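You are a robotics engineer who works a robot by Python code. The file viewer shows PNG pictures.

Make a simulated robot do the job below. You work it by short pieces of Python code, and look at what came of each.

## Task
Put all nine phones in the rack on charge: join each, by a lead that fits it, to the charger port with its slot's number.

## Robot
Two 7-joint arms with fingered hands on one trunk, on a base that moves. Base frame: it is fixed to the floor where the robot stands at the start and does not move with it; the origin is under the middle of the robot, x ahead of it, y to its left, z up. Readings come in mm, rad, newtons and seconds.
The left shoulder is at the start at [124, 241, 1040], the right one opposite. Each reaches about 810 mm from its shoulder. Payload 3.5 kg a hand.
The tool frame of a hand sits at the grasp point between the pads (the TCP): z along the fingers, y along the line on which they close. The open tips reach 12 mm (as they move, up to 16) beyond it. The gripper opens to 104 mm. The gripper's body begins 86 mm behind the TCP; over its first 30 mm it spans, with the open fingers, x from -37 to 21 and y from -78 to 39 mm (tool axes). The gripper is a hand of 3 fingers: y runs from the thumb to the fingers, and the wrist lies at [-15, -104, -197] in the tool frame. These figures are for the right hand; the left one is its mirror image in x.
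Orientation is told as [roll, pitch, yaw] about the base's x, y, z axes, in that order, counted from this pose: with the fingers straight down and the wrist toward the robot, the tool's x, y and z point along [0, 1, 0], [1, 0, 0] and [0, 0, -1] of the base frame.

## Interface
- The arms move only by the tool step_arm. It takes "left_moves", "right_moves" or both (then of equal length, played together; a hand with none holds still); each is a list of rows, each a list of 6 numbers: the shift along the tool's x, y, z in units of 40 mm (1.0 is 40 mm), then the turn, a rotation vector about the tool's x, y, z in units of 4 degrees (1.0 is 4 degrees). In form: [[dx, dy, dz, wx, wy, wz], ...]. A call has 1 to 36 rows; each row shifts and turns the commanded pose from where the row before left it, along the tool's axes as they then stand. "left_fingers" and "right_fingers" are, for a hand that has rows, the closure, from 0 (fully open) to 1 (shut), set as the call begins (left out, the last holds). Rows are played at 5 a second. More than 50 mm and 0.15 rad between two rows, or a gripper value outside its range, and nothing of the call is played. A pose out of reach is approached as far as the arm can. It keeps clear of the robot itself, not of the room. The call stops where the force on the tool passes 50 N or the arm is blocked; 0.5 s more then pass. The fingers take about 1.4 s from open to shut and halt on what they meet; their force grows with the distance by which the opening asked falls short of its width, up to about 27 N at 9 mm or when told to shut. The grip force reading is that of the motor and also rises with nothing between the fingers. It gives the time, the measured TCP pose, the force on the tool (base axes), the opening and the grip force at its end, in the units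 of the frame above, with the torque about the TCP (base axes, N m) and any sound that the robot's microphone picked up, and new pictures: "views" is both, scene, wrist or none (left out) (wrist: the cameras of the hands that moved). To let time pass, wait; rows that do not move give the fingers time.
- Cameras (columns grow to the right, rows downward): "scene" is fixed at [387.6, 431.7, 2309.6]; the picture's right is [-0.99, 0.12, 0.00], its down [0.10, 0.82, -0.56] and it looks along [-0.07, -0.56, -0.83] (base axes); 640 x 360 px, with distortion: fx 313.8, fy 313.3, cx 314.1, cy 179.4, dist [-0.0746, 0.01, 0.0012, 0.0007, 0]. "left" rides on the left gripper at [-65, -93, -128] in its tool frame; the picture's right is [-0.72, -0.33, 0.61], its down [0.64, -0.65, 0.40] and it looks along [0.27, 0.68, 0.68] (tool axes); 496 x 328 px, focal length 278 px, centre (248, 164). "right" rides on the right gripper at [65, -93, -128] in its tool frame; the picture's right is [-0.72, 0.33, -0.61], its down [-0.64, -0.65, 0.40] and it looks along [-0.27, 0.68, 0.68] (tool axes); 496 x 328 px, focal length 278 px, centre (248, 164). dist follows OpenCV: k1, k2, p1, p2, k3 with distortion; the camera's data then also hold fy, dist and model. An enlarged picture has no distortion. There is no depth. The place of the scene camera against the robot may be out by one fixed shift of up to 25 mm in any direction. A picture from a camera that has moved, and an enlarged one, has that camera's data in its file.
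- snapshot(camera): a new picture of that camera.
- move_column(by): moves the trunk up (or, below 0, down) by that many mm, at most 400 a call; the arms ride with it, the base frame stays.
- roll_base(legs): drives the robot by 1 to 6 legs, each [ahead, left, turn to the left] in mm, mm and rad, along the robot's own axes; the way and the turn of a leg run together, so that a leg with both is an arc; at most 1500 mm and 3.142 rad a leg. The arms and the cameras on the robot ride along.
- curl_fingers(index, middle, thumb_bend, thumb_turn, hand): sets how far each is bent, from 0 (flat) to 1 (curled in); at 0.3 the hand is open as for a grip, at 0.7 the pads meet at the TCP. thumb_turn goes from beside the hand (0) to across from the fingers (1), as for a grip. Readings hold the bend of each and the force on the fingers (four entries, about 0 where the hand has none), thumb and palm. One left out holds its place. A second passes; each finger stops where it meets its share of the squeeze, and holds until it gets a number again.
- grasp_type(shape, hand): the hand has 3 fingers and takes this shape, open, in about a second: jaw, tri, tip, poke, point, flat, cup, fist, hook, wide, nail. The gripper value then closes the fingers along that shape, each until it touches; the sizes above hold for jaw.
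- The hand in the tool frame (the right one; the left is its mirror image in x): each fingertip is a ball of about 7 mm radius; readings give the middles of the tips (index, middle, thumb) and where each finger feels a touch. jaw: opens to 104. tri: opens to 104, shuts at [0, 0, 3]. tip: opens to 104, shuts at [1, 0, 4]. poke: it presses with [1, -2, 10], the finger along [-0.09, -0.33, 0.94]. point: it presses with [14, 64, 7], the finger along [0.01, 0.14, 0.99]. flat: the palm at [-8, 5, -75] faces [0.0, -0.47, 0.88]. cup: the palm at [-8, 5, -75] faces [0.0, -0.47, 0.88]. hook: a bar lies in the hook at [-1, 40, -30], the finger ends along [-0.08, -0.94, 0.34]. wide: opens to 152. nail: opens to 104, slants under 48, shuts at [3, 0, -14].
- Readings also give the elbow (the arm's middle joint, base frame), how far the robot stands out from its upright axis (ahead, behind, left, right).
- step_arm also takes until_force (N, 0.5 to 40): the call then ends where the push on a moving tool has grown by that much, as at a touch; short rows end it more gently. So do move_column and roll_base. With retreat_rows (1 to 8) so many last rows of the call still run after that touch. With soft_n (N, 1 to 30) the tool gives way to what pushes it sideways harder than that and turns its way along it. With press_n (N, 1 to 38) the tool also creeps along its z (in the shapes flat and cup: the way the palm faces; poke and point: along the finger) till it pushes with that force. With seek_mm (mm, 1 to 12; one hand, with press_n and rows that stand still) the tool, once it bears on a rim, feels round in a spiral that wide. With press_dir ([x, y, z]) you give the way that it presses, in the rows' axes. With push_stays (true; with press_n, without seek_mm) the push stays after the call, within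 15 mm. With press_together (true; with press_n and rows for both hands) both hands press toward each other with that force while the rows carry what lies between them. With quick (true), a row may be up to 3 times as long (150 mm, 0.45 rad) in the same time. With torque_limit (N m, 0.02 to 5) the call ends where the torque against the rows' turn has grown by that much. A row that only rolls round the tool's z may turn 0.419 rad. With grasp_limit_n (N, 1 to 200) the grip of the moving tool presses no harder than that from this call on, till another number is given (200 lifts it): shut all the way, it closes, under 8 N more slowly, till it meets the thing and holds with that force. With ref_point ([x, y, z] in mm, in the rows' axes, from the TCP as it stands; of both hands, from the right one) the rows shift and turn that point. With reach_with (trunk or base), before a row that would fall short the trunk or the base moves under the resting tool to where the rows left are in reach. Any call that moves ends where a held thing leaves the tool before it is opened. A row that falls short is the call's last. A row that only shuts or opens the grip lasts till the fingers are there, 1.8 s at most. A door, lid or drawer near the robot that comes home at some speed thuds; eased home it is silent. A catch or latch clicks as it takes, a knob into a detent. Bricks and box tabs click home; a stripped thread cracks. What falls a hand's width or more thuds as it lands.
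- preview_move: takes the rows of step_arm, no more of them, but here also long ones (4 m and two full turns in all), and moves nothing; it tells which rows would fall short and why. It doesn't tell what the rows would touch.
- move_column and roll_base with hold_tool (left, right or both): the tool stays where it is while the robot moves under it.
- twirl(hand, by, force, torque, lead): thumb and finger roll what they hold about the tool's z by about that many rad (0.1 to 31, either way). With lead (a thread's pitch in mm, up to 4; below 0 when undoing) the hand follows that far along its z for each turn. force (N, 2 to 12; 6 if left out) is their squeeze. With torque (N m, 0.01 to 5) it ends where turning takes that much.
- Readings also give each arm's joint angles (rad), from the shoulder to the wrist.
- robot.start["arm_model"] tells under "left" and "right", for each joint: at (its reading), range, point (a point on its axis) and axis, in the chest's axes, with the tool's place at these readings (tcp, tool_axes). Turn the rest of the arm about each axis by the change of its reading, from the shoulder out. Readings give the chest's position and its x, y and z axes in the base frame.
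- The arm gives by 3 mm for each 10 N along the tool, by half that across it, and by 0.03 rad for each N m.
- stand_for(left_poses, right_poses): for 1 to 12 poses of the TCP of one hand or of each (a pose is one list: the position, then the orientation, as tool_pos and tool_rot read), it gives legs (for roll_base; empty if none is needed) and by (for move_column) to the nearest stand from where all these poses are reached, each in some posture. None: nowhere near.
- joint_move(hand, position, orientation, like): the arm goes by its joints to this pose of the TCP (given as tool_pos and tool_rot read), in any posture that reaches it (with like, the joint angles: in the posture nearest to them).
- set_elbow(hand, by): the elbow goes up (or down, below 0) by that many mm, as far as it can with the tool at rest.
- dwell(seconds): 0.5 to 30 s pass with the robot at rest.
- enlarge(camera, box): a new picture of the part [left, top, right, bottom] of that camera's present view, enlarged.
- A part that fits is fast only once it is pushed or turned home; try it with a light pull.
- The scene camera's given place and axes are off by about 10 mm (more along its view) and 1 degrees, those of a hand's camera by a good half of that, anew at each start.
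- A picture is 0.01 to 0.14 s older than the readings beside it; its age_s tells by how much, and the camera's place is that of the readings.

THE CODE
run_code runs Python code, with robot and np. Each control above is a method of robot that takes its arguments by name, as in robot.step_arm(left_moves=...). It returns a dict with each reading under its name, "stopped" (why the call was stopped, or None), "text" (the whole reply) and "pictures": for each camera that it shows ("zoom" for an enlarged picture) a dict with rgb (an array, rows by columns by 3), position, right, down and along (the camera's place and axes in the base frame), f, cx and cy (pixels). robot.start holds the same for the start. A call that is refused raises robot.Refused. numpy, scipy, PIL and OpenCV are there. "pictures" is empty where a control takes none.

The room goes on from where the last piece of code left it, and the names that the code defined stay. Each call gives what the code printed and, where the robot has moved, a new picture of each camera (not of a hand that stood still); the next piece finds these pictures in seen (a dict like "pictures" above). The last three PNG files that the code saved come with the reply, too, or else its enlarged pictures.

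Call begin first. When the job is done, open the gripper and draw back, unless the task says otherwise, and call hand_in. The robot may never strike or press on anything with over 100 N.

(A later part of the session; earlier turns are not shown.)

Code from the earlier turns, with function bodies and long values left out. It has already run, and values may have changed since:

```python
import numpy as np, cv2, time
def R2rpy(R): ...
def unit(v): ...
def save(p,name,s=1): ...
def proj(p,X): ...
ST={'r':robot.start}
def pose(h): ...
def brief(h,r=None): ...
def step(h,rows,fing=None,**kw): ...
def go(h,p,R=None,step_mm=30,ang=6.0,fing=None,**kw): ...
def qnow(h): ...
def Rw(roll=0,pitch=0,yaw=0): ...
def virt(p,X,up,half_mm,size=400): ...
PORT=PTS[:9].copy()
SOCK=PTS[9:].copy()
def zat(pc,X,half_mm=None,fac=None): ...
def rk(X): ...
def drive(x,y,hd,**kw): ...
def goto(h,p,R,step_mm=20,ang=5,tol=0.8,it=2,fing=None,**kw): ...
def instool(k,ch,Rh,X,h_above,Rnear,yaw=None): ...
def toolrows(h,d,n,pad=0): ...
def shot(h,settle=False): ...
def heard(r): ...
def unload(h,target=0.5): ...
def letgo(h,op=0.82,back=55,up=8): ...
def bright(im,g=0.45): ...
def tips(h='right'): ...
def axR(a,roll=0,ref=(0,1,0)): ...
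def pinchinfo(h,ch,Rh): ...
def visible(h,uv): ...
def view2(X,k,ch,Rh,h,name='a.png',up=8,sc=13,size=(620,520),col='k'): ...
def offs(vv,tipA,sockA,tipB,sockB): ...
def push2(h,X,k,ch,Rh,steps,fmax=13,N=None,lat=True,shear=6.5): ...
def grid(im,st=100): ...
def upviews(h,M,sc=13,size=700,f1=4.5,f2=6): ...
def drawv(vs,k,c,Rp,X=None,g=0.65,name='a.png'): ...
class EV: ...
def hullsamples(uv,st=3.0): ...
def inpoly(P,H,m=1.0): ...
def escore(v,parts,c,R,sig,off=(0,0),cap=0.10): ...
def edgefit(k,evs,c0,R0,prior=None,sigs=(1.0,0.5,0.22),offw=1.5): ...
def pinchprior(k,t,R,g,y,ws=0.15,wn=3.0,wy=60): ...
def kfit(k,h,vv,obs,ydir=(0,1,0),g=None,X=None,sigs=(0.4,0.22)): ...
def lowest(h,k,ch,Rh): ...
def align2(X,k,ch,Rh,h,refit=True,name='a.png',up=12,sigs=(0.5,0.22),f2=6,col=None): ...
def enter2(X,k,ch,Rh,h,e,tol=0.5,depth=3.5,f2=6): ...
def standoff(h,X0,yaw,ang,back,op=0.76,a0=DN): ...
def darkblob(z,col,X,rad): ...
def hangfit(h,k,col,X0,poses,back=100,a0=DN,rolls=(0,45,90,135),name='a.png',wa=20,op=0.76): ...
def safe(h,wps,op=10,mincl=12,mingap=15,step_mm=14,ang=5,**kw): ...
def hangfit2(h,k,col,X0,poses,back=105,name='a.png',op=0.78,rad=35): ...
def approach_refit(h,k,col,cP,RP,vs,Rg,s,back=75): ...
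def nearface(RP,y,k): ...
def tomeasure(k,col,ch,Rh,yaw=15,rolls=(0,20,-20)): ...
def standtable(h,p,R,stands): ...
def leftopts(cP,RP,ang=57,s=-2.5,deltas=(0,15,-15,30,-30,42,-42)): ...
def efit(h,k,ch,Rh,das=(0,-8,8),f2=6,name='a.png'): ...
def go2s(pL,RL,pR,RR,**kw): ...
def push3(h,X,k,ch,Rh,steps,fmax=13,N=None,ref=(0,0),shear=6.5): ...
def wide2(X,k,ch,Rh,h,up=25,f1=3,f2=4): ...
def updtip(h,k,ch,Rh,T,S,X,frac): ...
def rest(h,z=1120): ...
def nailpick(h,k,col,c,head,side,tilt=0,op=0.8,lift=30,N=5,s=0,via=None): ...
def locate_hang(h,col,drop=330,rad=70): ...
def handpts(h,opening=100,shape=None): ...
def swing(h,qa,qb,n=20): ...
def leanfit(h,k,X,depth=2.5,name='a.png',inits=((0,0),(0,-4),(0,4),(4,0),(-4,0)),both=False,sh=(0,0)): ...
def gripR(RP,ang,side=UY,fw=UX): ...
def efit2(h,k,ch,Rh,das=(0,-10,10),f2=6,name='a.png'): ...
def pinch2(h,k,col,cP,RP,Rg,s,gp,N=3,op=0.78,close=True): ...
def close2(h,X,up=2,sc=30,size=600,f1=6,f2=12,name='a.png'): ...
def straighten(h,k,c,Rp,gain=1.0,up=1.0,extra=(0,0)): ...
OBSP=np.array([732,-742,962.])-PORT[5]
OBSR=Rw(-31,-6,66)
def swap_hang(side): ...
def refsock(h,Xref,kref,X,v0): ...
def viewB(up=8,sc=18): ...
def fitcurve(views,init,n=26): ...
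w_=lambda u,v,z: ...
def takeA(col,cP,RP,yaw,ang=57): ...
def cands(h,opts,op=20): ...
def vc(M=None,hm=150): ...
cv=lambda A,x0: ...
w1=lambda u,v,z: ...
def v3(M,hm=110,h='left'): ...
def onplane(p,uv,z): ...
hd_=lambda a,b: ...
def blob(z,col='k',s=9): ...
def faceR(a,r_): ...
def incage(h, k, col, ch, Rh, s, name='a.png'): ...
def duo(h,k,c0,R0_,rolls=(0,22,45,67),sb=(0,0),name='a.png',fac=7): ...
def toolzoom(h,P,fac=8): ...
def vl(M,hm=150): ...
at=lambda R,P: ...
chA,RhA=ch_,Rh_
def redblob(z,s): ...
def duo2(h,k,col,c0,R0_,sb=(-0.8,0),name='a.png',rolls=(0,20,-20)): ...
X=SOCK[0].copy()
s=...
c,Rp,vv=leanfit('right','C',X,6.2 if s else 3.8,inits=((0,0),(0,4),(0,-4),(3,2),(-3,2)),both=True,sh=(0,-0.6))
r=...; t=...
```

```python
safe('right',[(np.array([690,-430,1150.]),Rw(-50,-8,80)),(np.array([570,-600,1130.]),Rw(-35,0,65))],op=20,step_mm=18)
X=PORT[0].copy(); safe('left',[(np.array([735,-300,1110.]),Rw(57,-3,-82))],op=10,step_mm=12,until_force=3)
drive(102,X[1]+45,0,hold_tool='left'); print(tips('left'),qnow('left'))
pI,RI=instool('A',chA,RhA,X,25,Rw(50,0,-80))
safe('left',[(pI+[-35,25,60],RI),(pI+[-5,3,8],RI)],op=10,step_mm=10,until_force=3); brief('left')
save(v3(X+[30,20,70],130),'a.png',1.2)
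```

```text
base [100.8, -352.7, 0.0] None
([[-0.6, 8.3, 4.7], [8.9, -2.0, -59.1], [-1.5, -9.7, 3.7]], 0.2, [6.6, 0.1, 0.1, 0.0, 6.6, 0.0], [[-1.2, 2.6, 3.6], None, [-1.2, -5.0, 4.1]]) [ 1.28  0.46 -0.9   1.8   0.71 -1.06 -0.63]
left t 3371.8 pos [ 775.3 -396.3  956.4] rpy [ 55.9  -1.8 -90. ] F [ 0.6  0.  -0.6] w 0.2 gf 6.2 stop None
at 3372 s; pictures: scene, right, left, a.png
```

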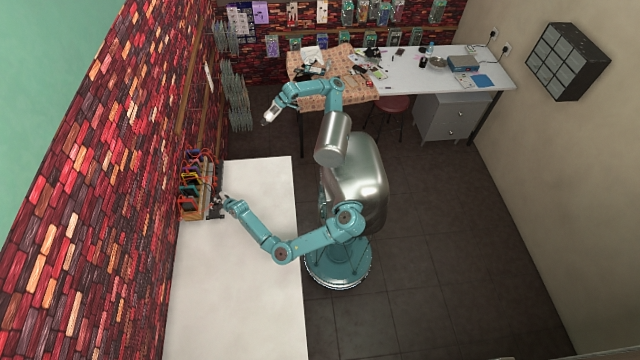

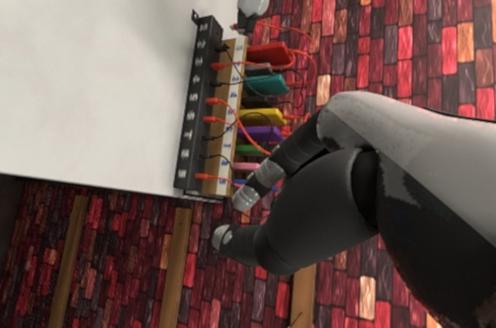

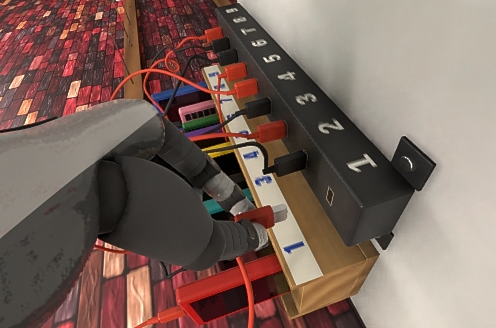

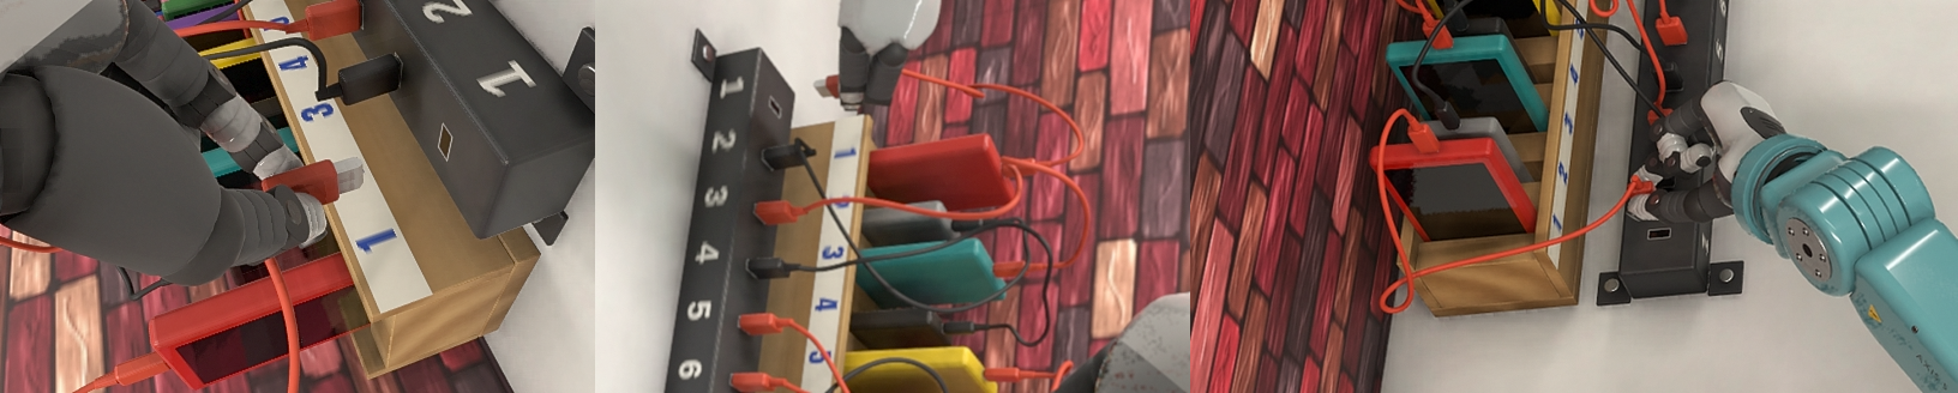

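```python
po=X+OBSP+[-22,0,0]
safe('right',[(po+[-70,-70,80],OBSR),(po,OBSR)],op=20,step_mm=18); print(qnow('right'))
pI,RI=instool('A',chA,RhA,X,14,pose('left')[1]); r=goto('left',pI,RI,6,until_force=3)
e,chA2,RhA2,vv=align2(X,'A',chA,RhA,'left'); pinchinfo('left',chA2,RhA2)
```

```text
[ 1.48  0.9  -1.46  1.73  1.12 -0.65 -0.33]
to socket [ -0.06  -0.53 -14.25] readings [ -0.    0.1 -14. ] lean [ 1.  -1.1] yaw 3.8 score -77 [([-0.04, 0.66], 0.9), ([0.06, -0.28], 0.97)] shift [ 0.2 -0.5  0.3]
pinch centre in plug frame [-2.4 -1.3  0.4] pinch line [-0.05 -0.01 -1.  ]
at 3379 s; pictures: scene, right, left, a.png
```

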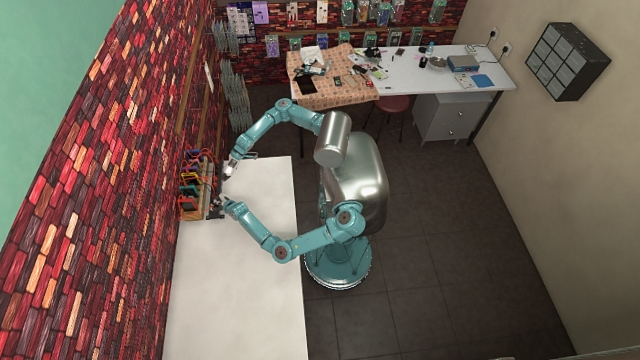

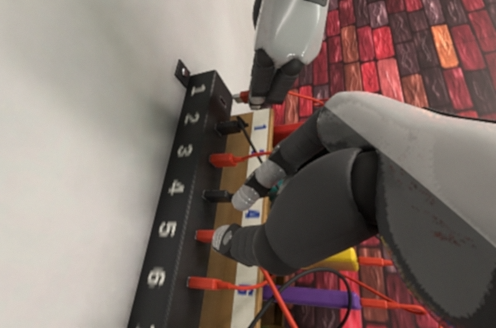

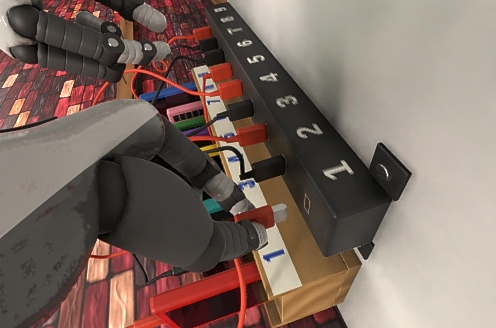

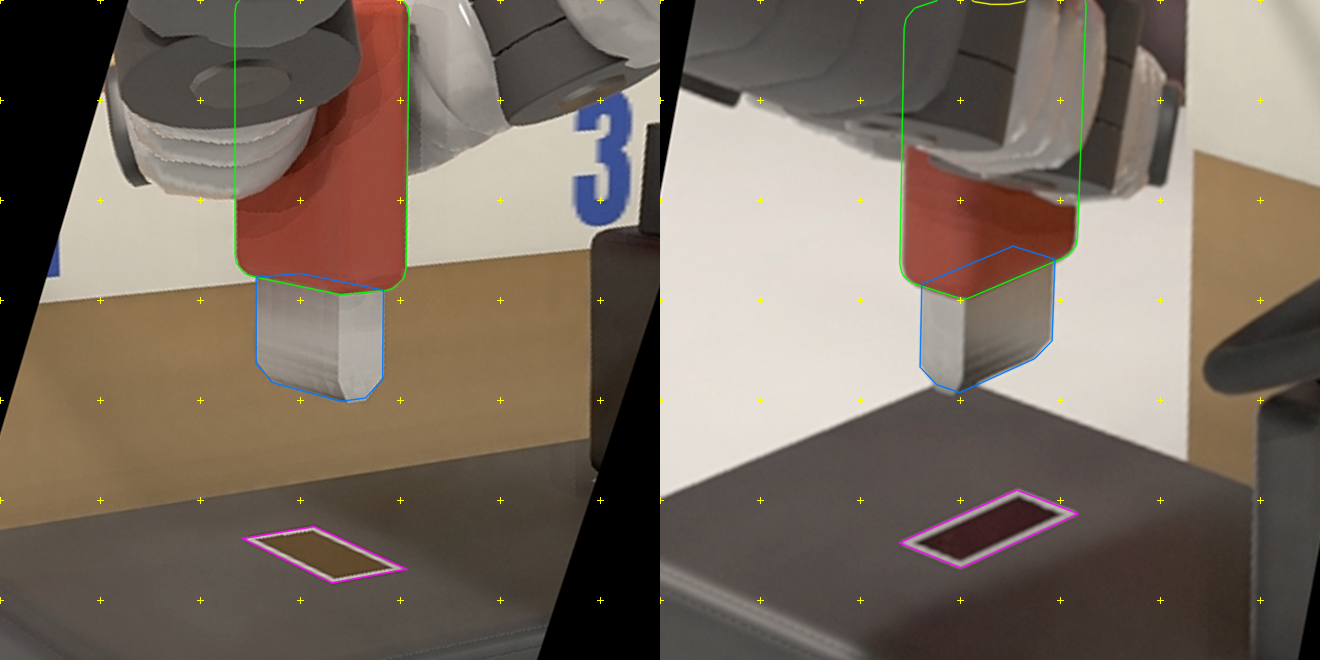

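```python
chA,RhA=chA2,RhA2
ok,chA,RhA=enter2(X,'A',chA,RhA,'left',e); print(ok)
if ok and ST['r']['left_wrist_force'][2]<4.5:
    s=push3('left',X,'A',chA,RhA,[1.5,1.5,1.5],fmax=5.5,N=10,ref=(-0.3,0.2))
    c,Rp,vv=leanfit('left','A',X,3.5,both=True)
```

```text
to socket [ 0.77 -1.11 -3.71] readings [ 0.1 -0.8 -3.2] lean [ 0.2 -0.7] yaw -0.3 score -63 [([0.28, 0.65], 0.79), ([-0.36, -0.53], 0.92)] shift [-0.  -0.4 -0.3]
to socket [-0.09  0.61 -2.46] readings [ 0.2 -0.2 -3.2] lean [-0. -1.] yaw 0.1 score -61 [([0.21, 0.32], 0.84), ([0.31, 0.4], 0.79)] shift [-0.3  0.3  0.3]
tip [-0.7  1.1 -2.4] F [0.6, -0.3, 2.0] ([[-0.6, 8.3, 4.7], [8.9, -2.0, -59.1], [0.5, -10.5, 3.1]], 0.7, [7.0, 0.1, 0.0, 0.0, 6.3, 0.0], [[-1.1, 3.2, 4.2], None, [0.3, -5.1, 2.9]]) []
tip by readings [-0.04  0.97 -2.32] lean [-0.1 -1. ]
True
tip [ 0.5 -0.5 -3.9] F [ 0.4 -0.6  3.6] ff 10.2 0.0 9.8 [-2.   7.7  5.2] [ 0.4 -8.2  3.3] None []
tip [ 0.5 -0.7 -4.3] F [0.2 0.  5.3] ff 10.2 0.0 9.8 [-2.   7.7  5.2] [ 0.4 -8.2  3.3] None []
tip [-1.2  0.2 -4.6] F [0.1 0.4 6.1] ff 10.3 0.0 10.1 [-2.   7.7  5.2] [ 0.4 -8.2  3.3] None []
-38.1 tip [-0.  -0.1 -3.5] lean [-3.7 -1.6] yaw -1.4 [ 0.1  0.3 -0.  -0. ]
-38.0 tip [ 0.  -0.1 -3.6] lean [-3.9 -1.9] yaw -1.4 [ 0.1  0.2 -0.  -0.1]
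-37.8 tip [-0.1  0.  -3.6] lean [-3.8 -1.6] yaw -1.5 [ 0.2  0.2  0.1 -0. ]
at 3384 s; pictures: scene, left, b.png, a.png
```

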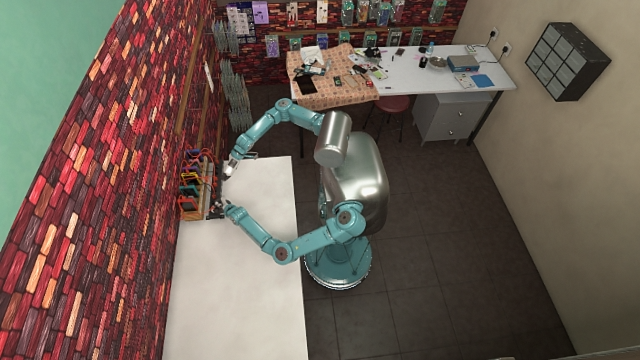

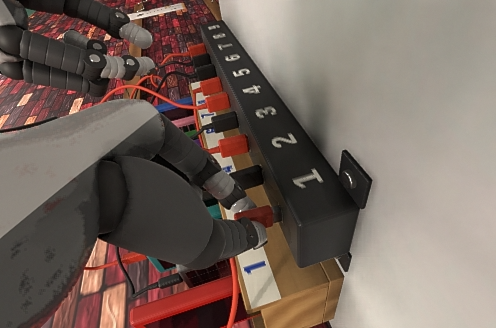

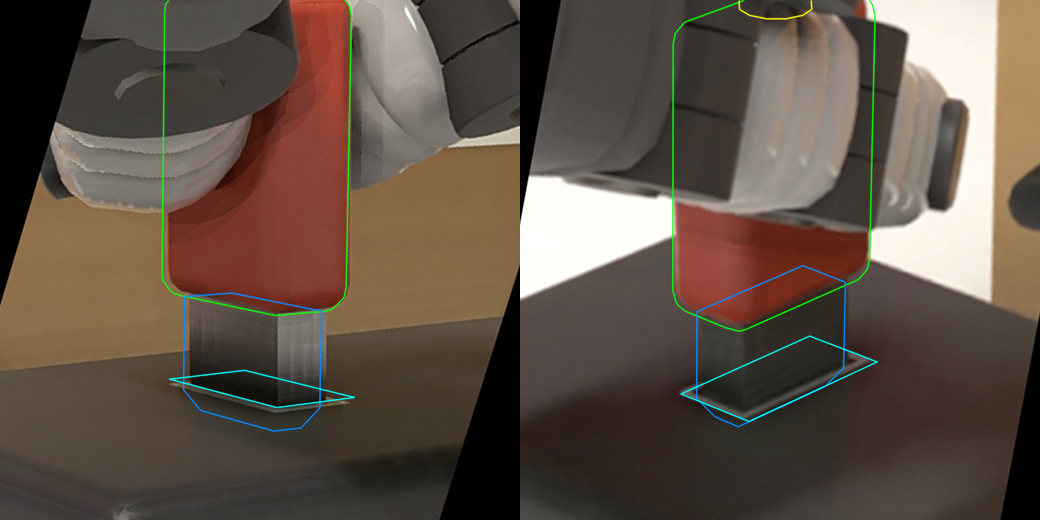

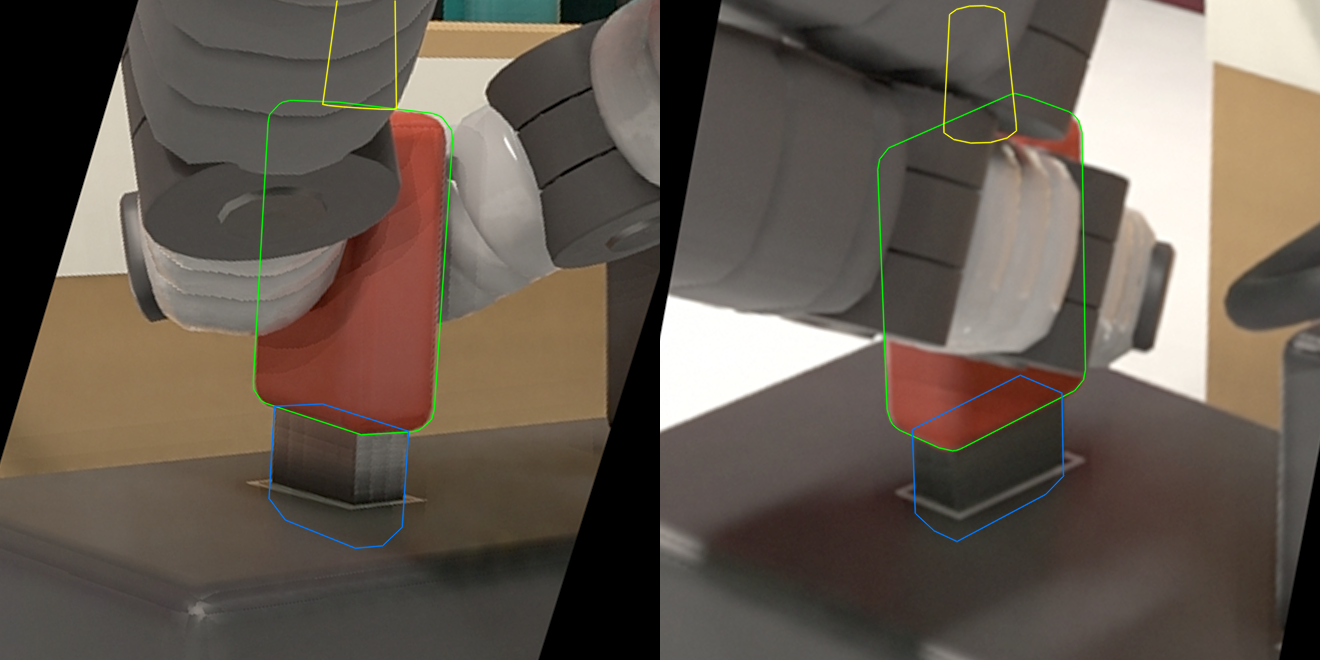

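```python
straighten('left','A',c,Rp,gain=1.0,up=0,extra=(0.3,-1.2))
s=bool(heard(ST['r']))
if not s:
  for i in range(7):
    r=step('left',toolrows('left',np.array([0.1,0.25,-1.4]),2,0),grasp_limit_n=11); t,R=pose('left')
    print(rk(t)-rk(X),r['left_wrist_force'],tips('left')[0],r['left_finger forces'],heard(r))
    s=bool(heard(r))
    if s or r['left_wrist_force'][2]>12: break
c,Rp,vv=leanfit('left','A',X,8.5 if s else 5.5,both=True)
```

```text
after turn [1.0, -0.2, 6.4] [[-2.0, 7.7, 5.2], [8.9, -2.0, -59.1], [-1.4, -8.8, 3.2]] []
[ 0.09  1.05 22.  ] [0.8, 0.1, 7.7] [[-2.0, 8.4, 4.6], [8.9, -2.0, -59.1], [-1.4, -8.8, 3.2]] [11.9, 0.0, 0.1, 0.0, 11.5, 0.0] []
[ 0.1   0.95 22.  ] [0.9, -0.2, 7.3] [[-2.0, 8.4, 4.6], [8.9, -2.0, -59.1], [-1.4, -8.8, 3.2]] [11.9, 0.0, 0.0, 0.0, 11.7, 0.0] []
[ 0.49  1.35 21.6 ] [1.7, -0.3, 8.2] [[-2.0, 8.4, 4.6], [8.9, -2.0, -59.1], [-1.4, -8.8, 3.2]] [12.1, 0.0, 0.0, 0.0, 11.4, 0.0] []
[-1.24  2.62 20.6 ] [2.0, -0.5, 10.0] [[-2.0, 8.4, 4.6], [8.9, -2.0, -59.1], [-0.3, -9.1, 2.6]] [11.9, 0.0, 0.0, 0.0, 11.7, 0.0] []
[-1.39  0.41 19.8 ] [1.4, -0.8, 9.6] [[-2.0, 8.4, 4.6], [8.9, -2.0, -59.1], [-1.0, -8.9, 3.1]] [12.1, 0.0, 0.1, 0.0, 11.8, 0.0] []
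[-0.34  2.54 17.1 ] [0.0, -0.5, 9.0] [[-2.0, 8.4, 4.6], [8.9, -2.0, -59.1], [-1.0, -8.9, 3.1]] [12.6, 0.0, 0.0, 0.0, 11.3, 0.0] ['heard: snap']
-25.9 tip [ 0.2  0.8 -8.4] lean [ 0.8 -0.3] yaw -0.7 [-0.2 -0.  -0.1  0.1]
-25.9 tip [ 0.2  0.9 -8.4] lean [0.6 0.2] yaw -0.7 [-0.1 -0.   0.   0.1]
-25.8 tip [ 0.2  0.8 -8.4] lean [-0.1  0.6] yaw -0.6 [-0.2 -0.   0.2  0.1]
at 3389 s; pictures: scene, left, a.png
```

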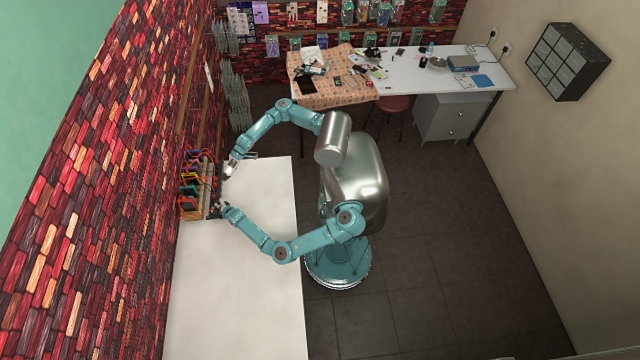

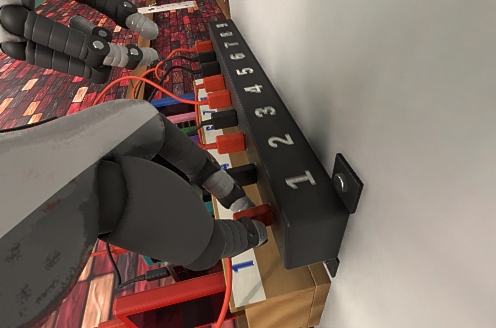

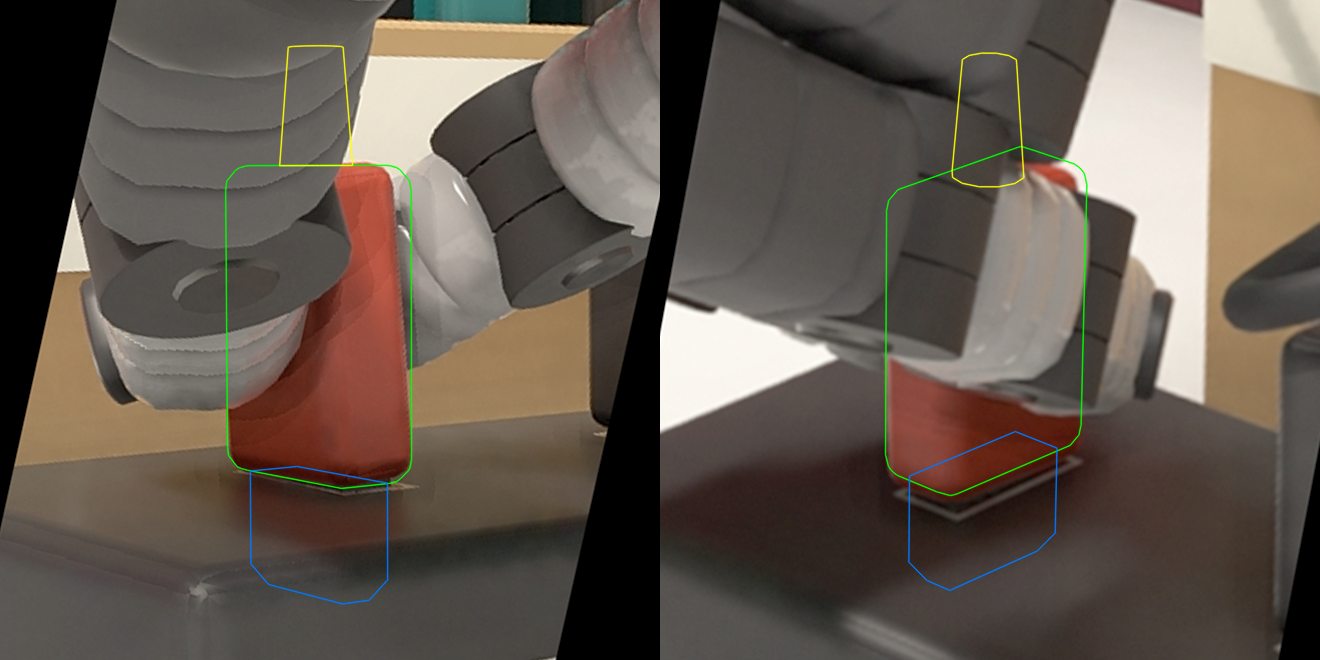

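```python
letgo('left',op=0.85)
safe('right',[(po+[-70,-70,80],OBSR),(np.array([540,-700,1100.]),Rw(-35,-5,60))],op=20,step_mm=20)
safe('left',[(np.array([660,-400,960.]),Rw(59,-6,-92))],op=20,step_mm=16); print(qnow('left'))
def sheet(h,pts,up=8,sc=7,size=240,fac=8):
    ims=[]
    for nm,P in pts:
        pc=shot(h); M=P+[0,0,up]; uv=proj(pc,M)
        if not(5<uv[0]<491 and 5<uv[1]<323): ims.append(np.zeros((size,size,3),np.uint8)); continue
        d=np.linalg.norm(M-pc['position']); z=zat(pc,M,half_mm=26); v=virt(z,M,[0,0,1],size/2/sc,size); im=np.ascontiguousarray(bright(v['rgb'],0.65)).astype(np.uint8)
        cv2.putText(im,nm,(4,20),cv2.FONT_HERSHEY_SIMPLEX,0.7,(255,255,0),2); ims.append(im)
    return ims
ims=sheet('left',[(f'P{i+1}',PORT[i]) for i in range(5)],sc=9,size=300); save(np.hstack(ims),'a.png')
```

```text
unload [1.0, -0.5, 1.8]
unload [0.1, 0.3, 0.8]
left t 3395.3 pos [ 735.8 -388.8  955.6] rpy [ 53.5  -6.4 -93.2] F [0.1 0.2 0.2] w 11.9 gf 0.1 stop None
[ 0.88  0.33 -1.02  1.87  0.32 -0.81 -0.61]
at 3400 s; pictures: scene, right, left, a.png
```

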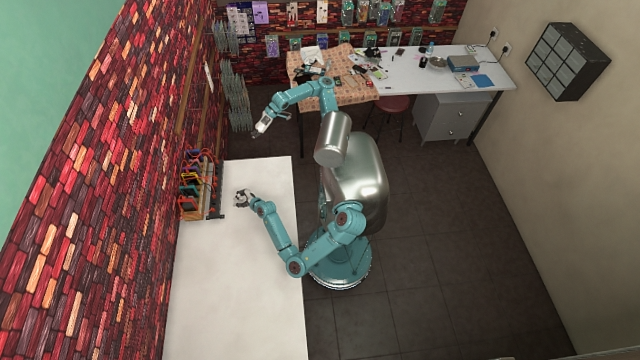

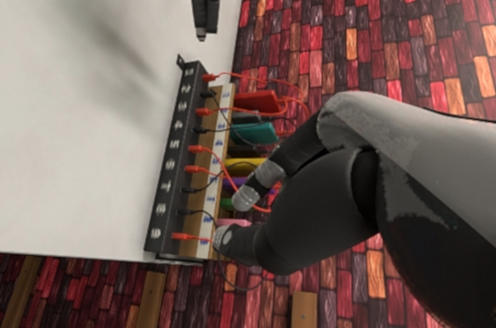

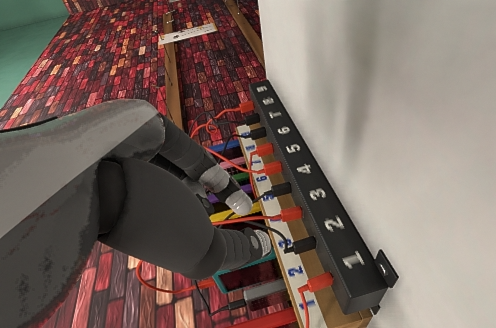

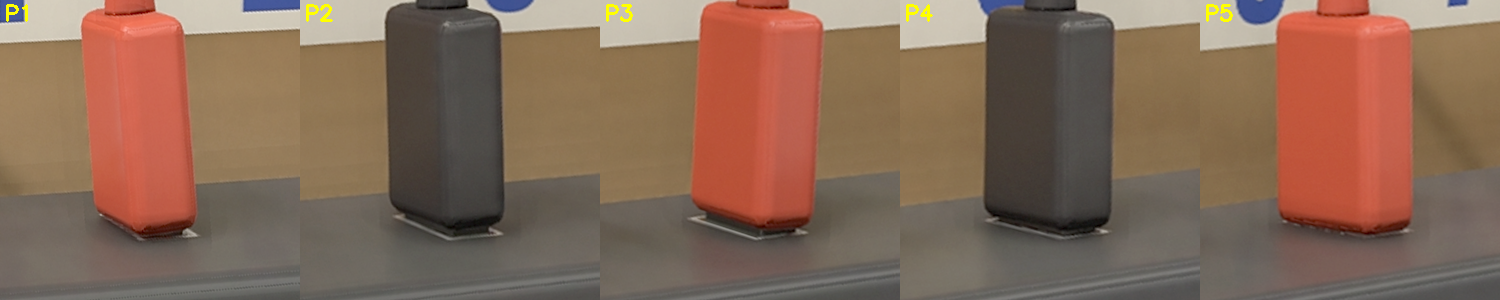

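```python
safe('left',[(np.array([640,-400,975.]),Rw(59,-6,-92))],op=20,step_mm=16)
drive(100,-510,0); print(pose('left')[0],pose('right')[0])
t,R=pose('left'); safe('left',[(np.array([660,-585,955.]),Rw(59,-6,-92))],op=20,step_mm=16)
ims=sheet('left',[(f'P{i+1}',PORT[i]) for i in range(4,9)],sc=9,size=300); save(np.hstack(ims),'a.png')
```

```text
base [97.2, -509.2, -0.004] None
[ 637.6 -556.8  973.5] [ 537.9 -856.1 1097.9]
at 3404 s; pictures: scene, right, left, a.png
```

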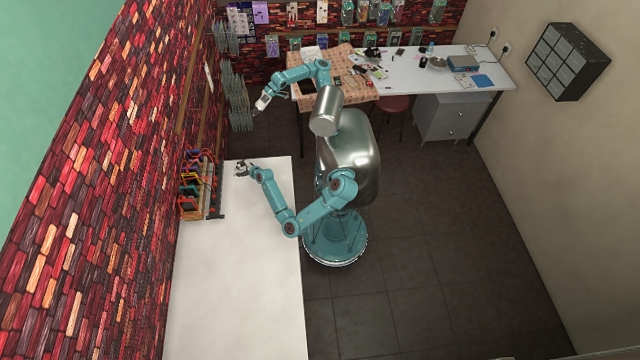

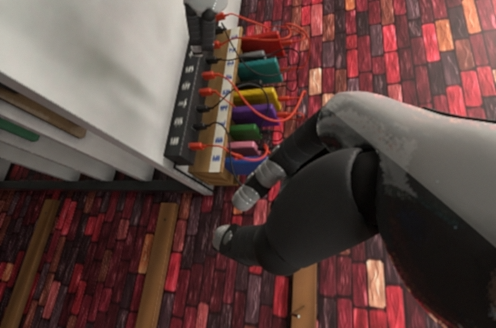

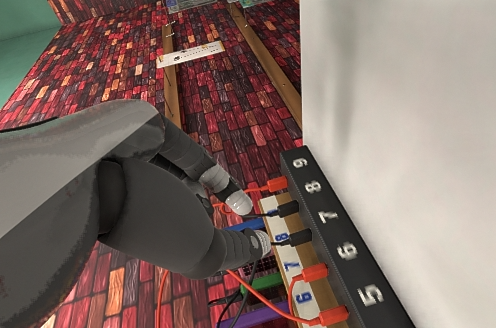

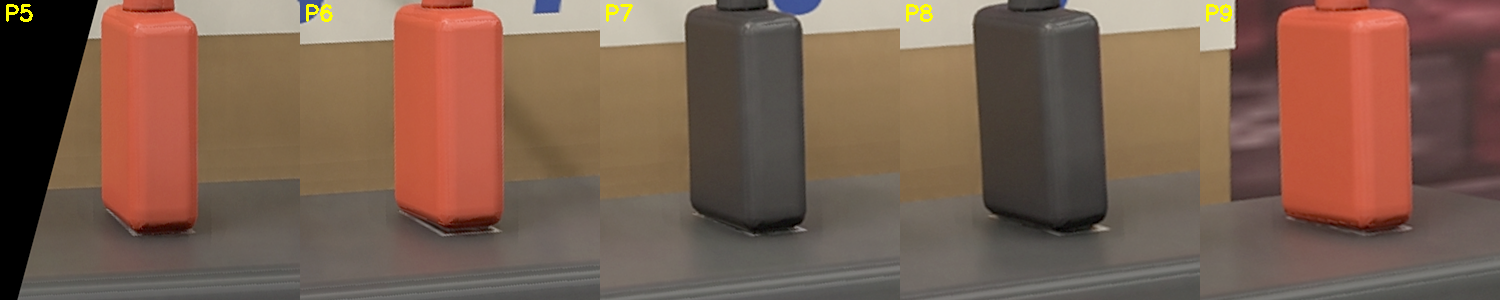

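```python
safe('left',[(np.array([650,-560,1030.]),Rw(62,-6,-92)),(np.array([690,-560,1080.]),Rw(66,-6,-92))],op=20,step_mm=16); print(qnow('left'))
ims=sheet('left',[(f'S{i+1}',SOCK[i]) for i in range(4,9)],sc=9,size=300); a=np.hstack(ims)
safe('left',[(np.array([690,-650,1080.]),Rw(66,-6,-100))],op=20,step_mm=16); print(qnow('left'))
ims=sheet('left',[(f'S{i+1}',SOCK[i]) for i in range(4,9)],sc=9,size=300); save(np.vstack([a,np.hstack(ims)]),'a.png')
```

```text
[ 1.09  0.28 -0.95  1.88  0.41 -0.93 -0.65]
[ 1.18  0.09 -1.03  1.64  0.48 -0.82 -0.73]
at 3408 s; pictures: scene, left, a.png
```

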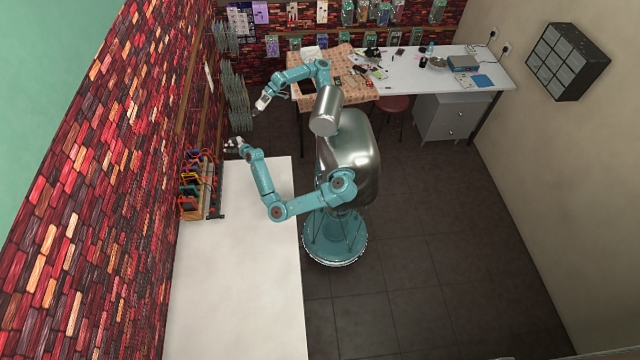

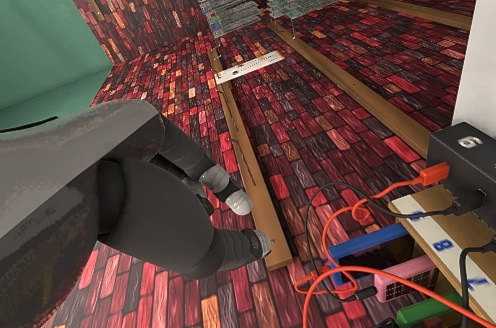

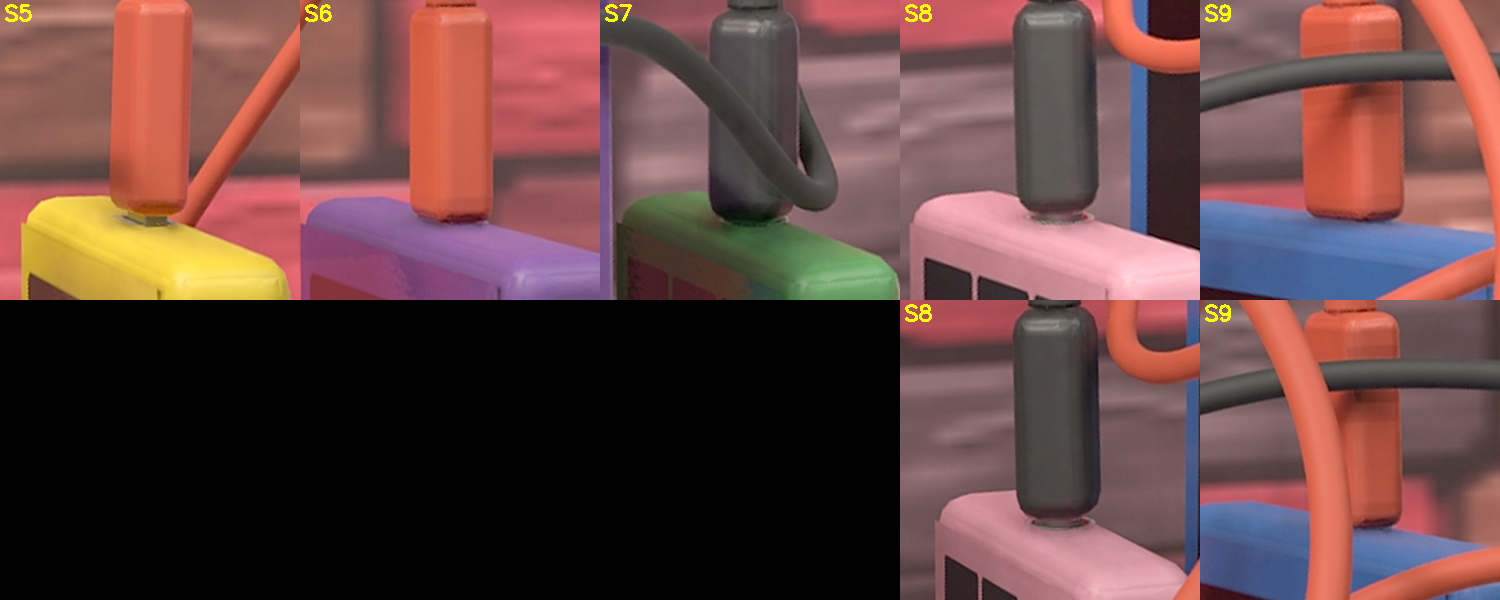

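```python
safe('left',[(np.array([660,-560,1085.]),Rw(66,-6,-92))],op=20,step_mm=18); drive(100,-350,0)
safe('left',[(np.array([680,-400,1075.]),Rw(66,-6,-92))],op=20,step_mm=16); print(qnow('left'))
ims=sheet('left',[(f'S{i+1}',SOCK[i]) for i in range(0,5)],sc=9,size=300); a=np.hstack(ims)
safe('left',[(np.array([680,-470,1075.]),Rw(66,-6,-92))],op=20,step_mm=16)
ims=sheet('left',[(f'S{i+1}',SOCK[i]) for i in range(0,5)],sc=9,size=300); save(np.vstack([a,np.hstack(ims)]),'a.png')
```

```text
base [104.1, -352.4, -0.008] None
[ 1.07  0.3  -0.95  1.94  0.38 -0.96 -0.62]
at 3415 s; pictures: scene, right, left, a.png
```

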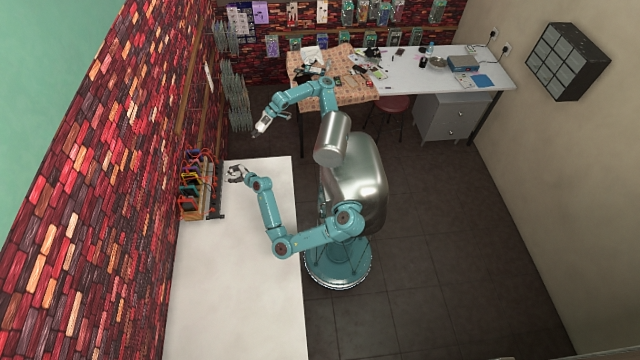

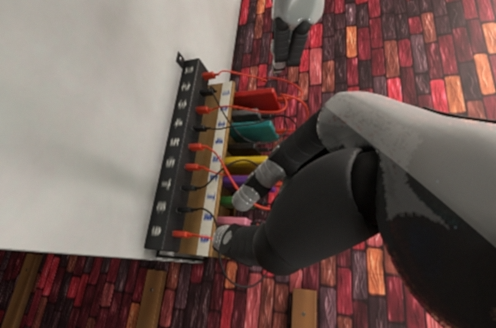

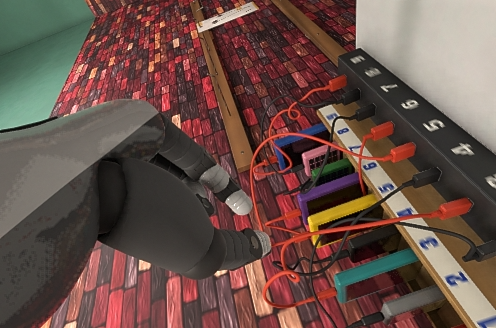

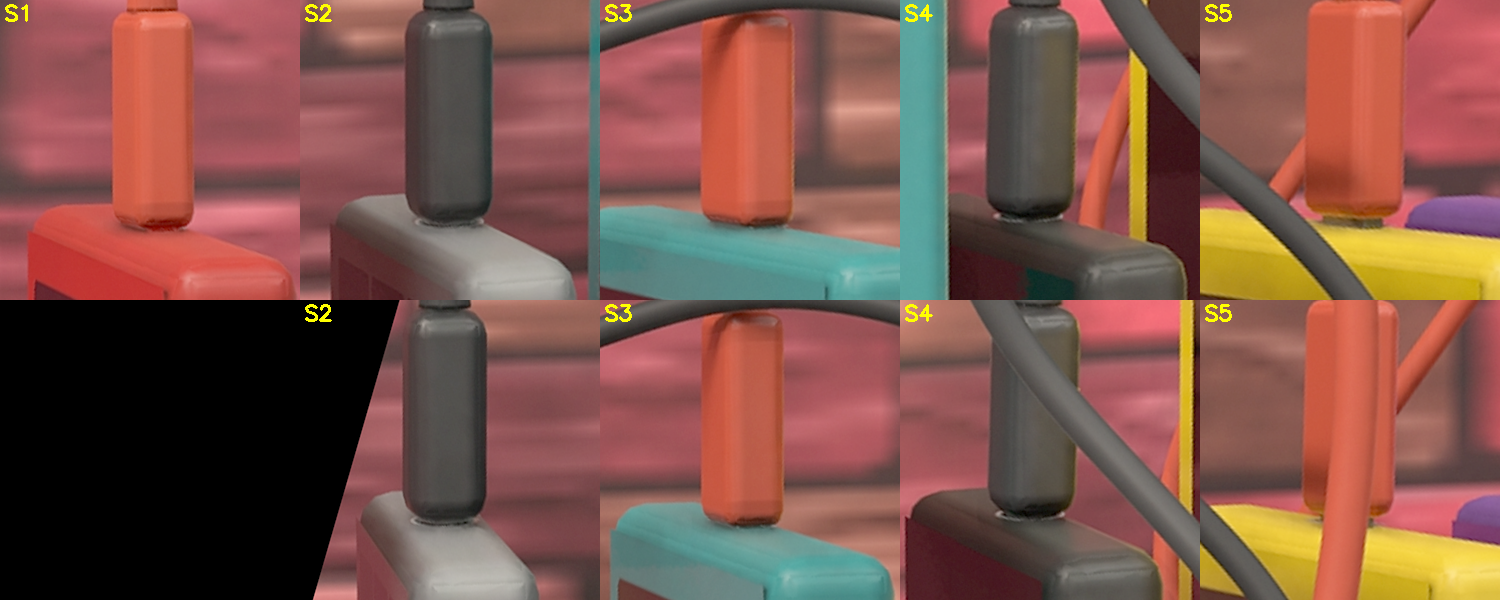

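```python
X=PORT[2].copy(); drive(100,X[1]+45,0)
a_=unit(np.array([-np.sin(np.radians(57)),-0.02,np.cos(np.radians(57))])); RhN=axR(a_,90,[0,1,0]); chN=np.array([-0.6,-0.5,3.8])+a_*4.0
pI,RI=instool('A',chN,RhN,X,-7.7,Rw(57,0,-91)); print(pI-X,np.degrees(R2rpy(RI)))
safe('left',[(pI-RI[:,2]*110,RI),(pI-RI[:,2]*45,RI)],op=25,step_mm=16,fing=0.8)
r=goto('left',pI,RI,6,it=2,tol=0.7,until_force=2.5); brief('left')
po=X+OBSP+[-22,0,-15]; safe('right',[(po+[-70,-70,80],OBSR),(po,OBSR)],op=20,step_mm=18)
c,Rp,vv=leanfit('left','A',X,7.7,both=True); t,R=pose('left'); pinchinfo('left',R.T@(c-t),R.T@Rp)
```

```text
base [99.3, -429.6, -0.003] None
[-2.87 -0.39 19.88] [ 57.    -1.15 -91.23]
left t 3423.6 pos [ 775.5 -473.5  917.4] rpy [ 57.   -1.1 -91.2] F [-0.4 -0.4 -0.3] w 20.3 gf 0.0 stop None
-56.8 tip [-0.1  0.6 -8.2] lean [-0.2 -3.7] yaw -0.8 [ 0.1  0.5 -0.1 -0.2]
-56.8 tip [ 0.   0.6 -8.2] lean [-0.2 -3.7] yaw -0.8 [ 0.2  0.5 -0.1 -0.1]
-56.5 tip [ 0.2  0.5 -8.4] lean [-0.2 -3.8] yaw -0.9 [ 0.1  0.3 -0.4 -0.2]
pinch centre in plug frame [-5.5 -1.5 -2. ] pinch line [-0.07  0.06  1.  ]
at 3428 s; pictures: scene, right, left, a.png
```

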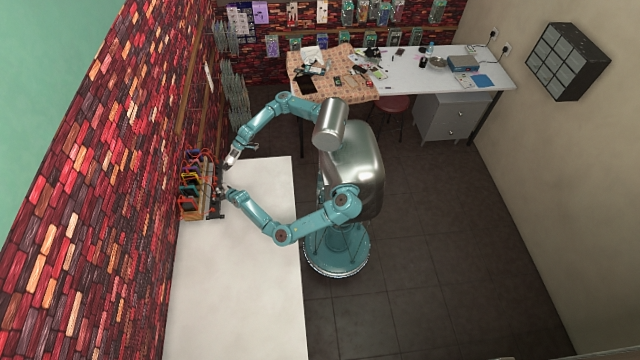

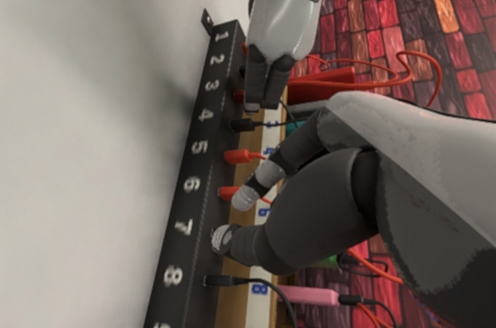

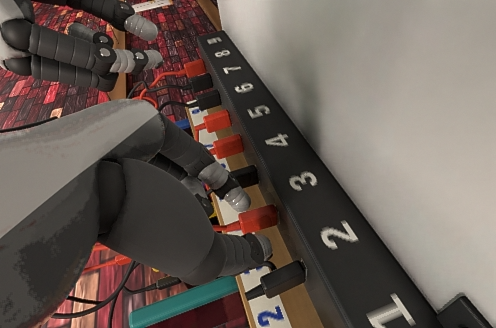

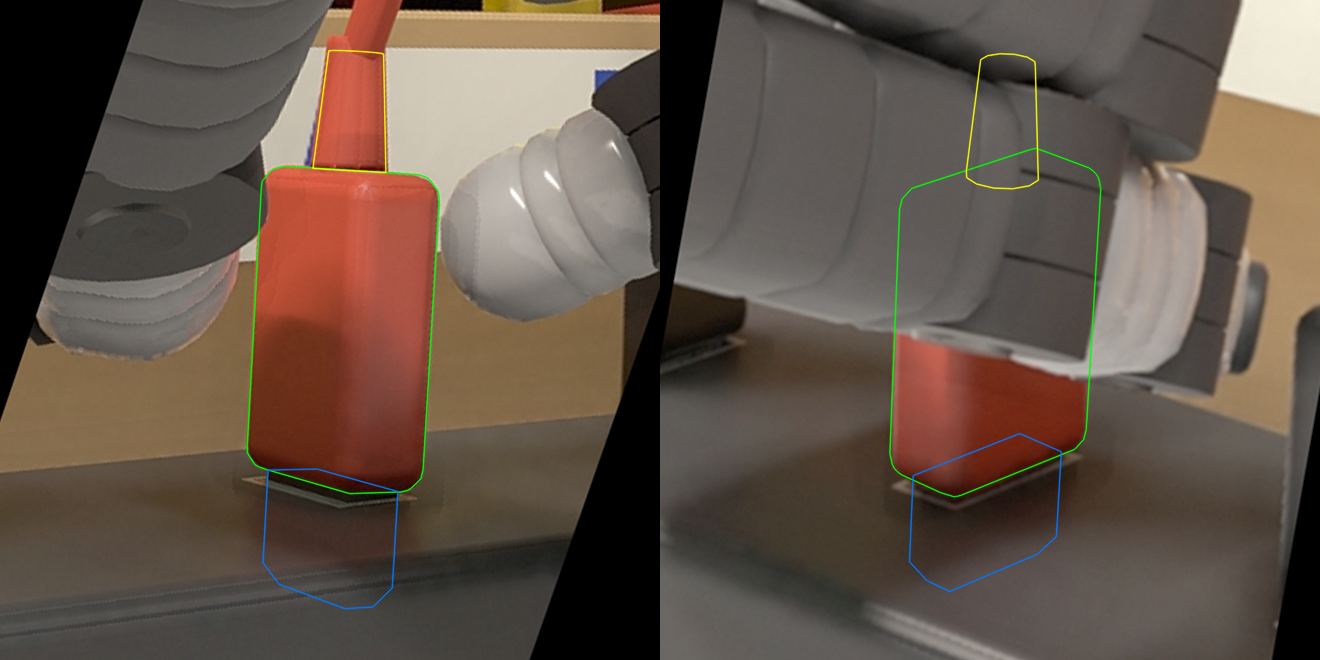

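```python
r=step('left',toolrows('left',np.array([1.2,-1.6,-1.0]),1,1)); r=step('left',[[0.0]*6]*5,1.0,grasp_limit_n=9); print(tips('left'),r['left_wrist_force'])
for i in range(5):
    r=step('left',toolrows('left',np.array([0,0.2,-1.3]),2,0)); print(rk(pose('left')[0])-rk(X),r['left_wrist_force'],heard(r))
    if r['left_wrist_force'][2]>7.5: break
c,Rp,vv=leanfit('left','A',X,8.5,both=True,name='a.png')
unload('left')
for i in range(4):
    r=step('left',toolrows('left',np.array([0,0,0.8]),1,2)); print(rk(pose('left')[0])-rk(X),r['left_wrist_force'],heard(r))
    if r['left_wrist_force'][2]<-2.0: break
c,Rp,vv=leanfit('left','A',X,8.5,both=True,name='b.png')
r=step('left',toolrows('left',np.array([0,0,-2.0]),1,2)); print(r['left_wrist_force'])
```

```text
([[-1.4, 7.3, 4.0], [8.7, -2.9, -56.2], [0.1, -11.5, 3.4]], 2.7, [8.6, 0.0, 0.0, 0.0, 8.2, 0.0], [[-0.9, 3.0, 4.0], None, [0.3, -4.5, 2.8]]) [0.3, -0.5, 0.5]
[-3.51 -2.48 19.51] [-0.6, 1.0, 0.8] []
[-3.35 -0.67 18.11] [0.9, -1.7, 2.2] []
[-3.35 -0.57 17.91] [-0.1, -0.8, 4.6] []
[-3.76  0.02 17.71] [0.4, -0.4, 5.6] []
[-3.76 -0.08 17.71] [-0.6, 0.4, 4.9] []
-31.3 tip [ 0.3  0.7 -8.6] lean [-2.8 -2.3] yaw -0.3 [-0.   0.1  0.  -0.1]
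-31.3 tip [ 0.3  0.7 -8.6] lean [-2.1 -2.9] yaw -0.5 [-0.   0.1 -0.1  0.1]
-31.2 tip [ 0.3  0.8 -8.6] lean [-2.2 -2.9] yaw -0.4 [ 0.   0.1 -0.1  0. ]
unload [-0.2, -1.7, 2.8]
unload [1.2, -0.7, 1.5]
unload [0.6, 0.3, -1.2]
[-2.74 -1.26 18.91] [0.5, 0.3, -3.6] []
-28.3 tip [-0.1  0.6 -8. ] lean [-3.6 -1.2] yaw 0.1 [ 0.1  0.2 -0.1 -0.2]
-28.2 tip [-0.1  0.6 -7.9] lean [-3.5 -1.4] yaw 0.1 [ 0.1  0.2 -0.1 -0.1]
-28.1 tip [-0.2  0.6 -8.1] lean [-3.2 -1.2] yaw 0.3 [ 0.1  0.1 -0.1 -0.2]
[0.0, 0.2, -0.2]
at 3438 s; pictures: scene, left, a.png, b.png
```

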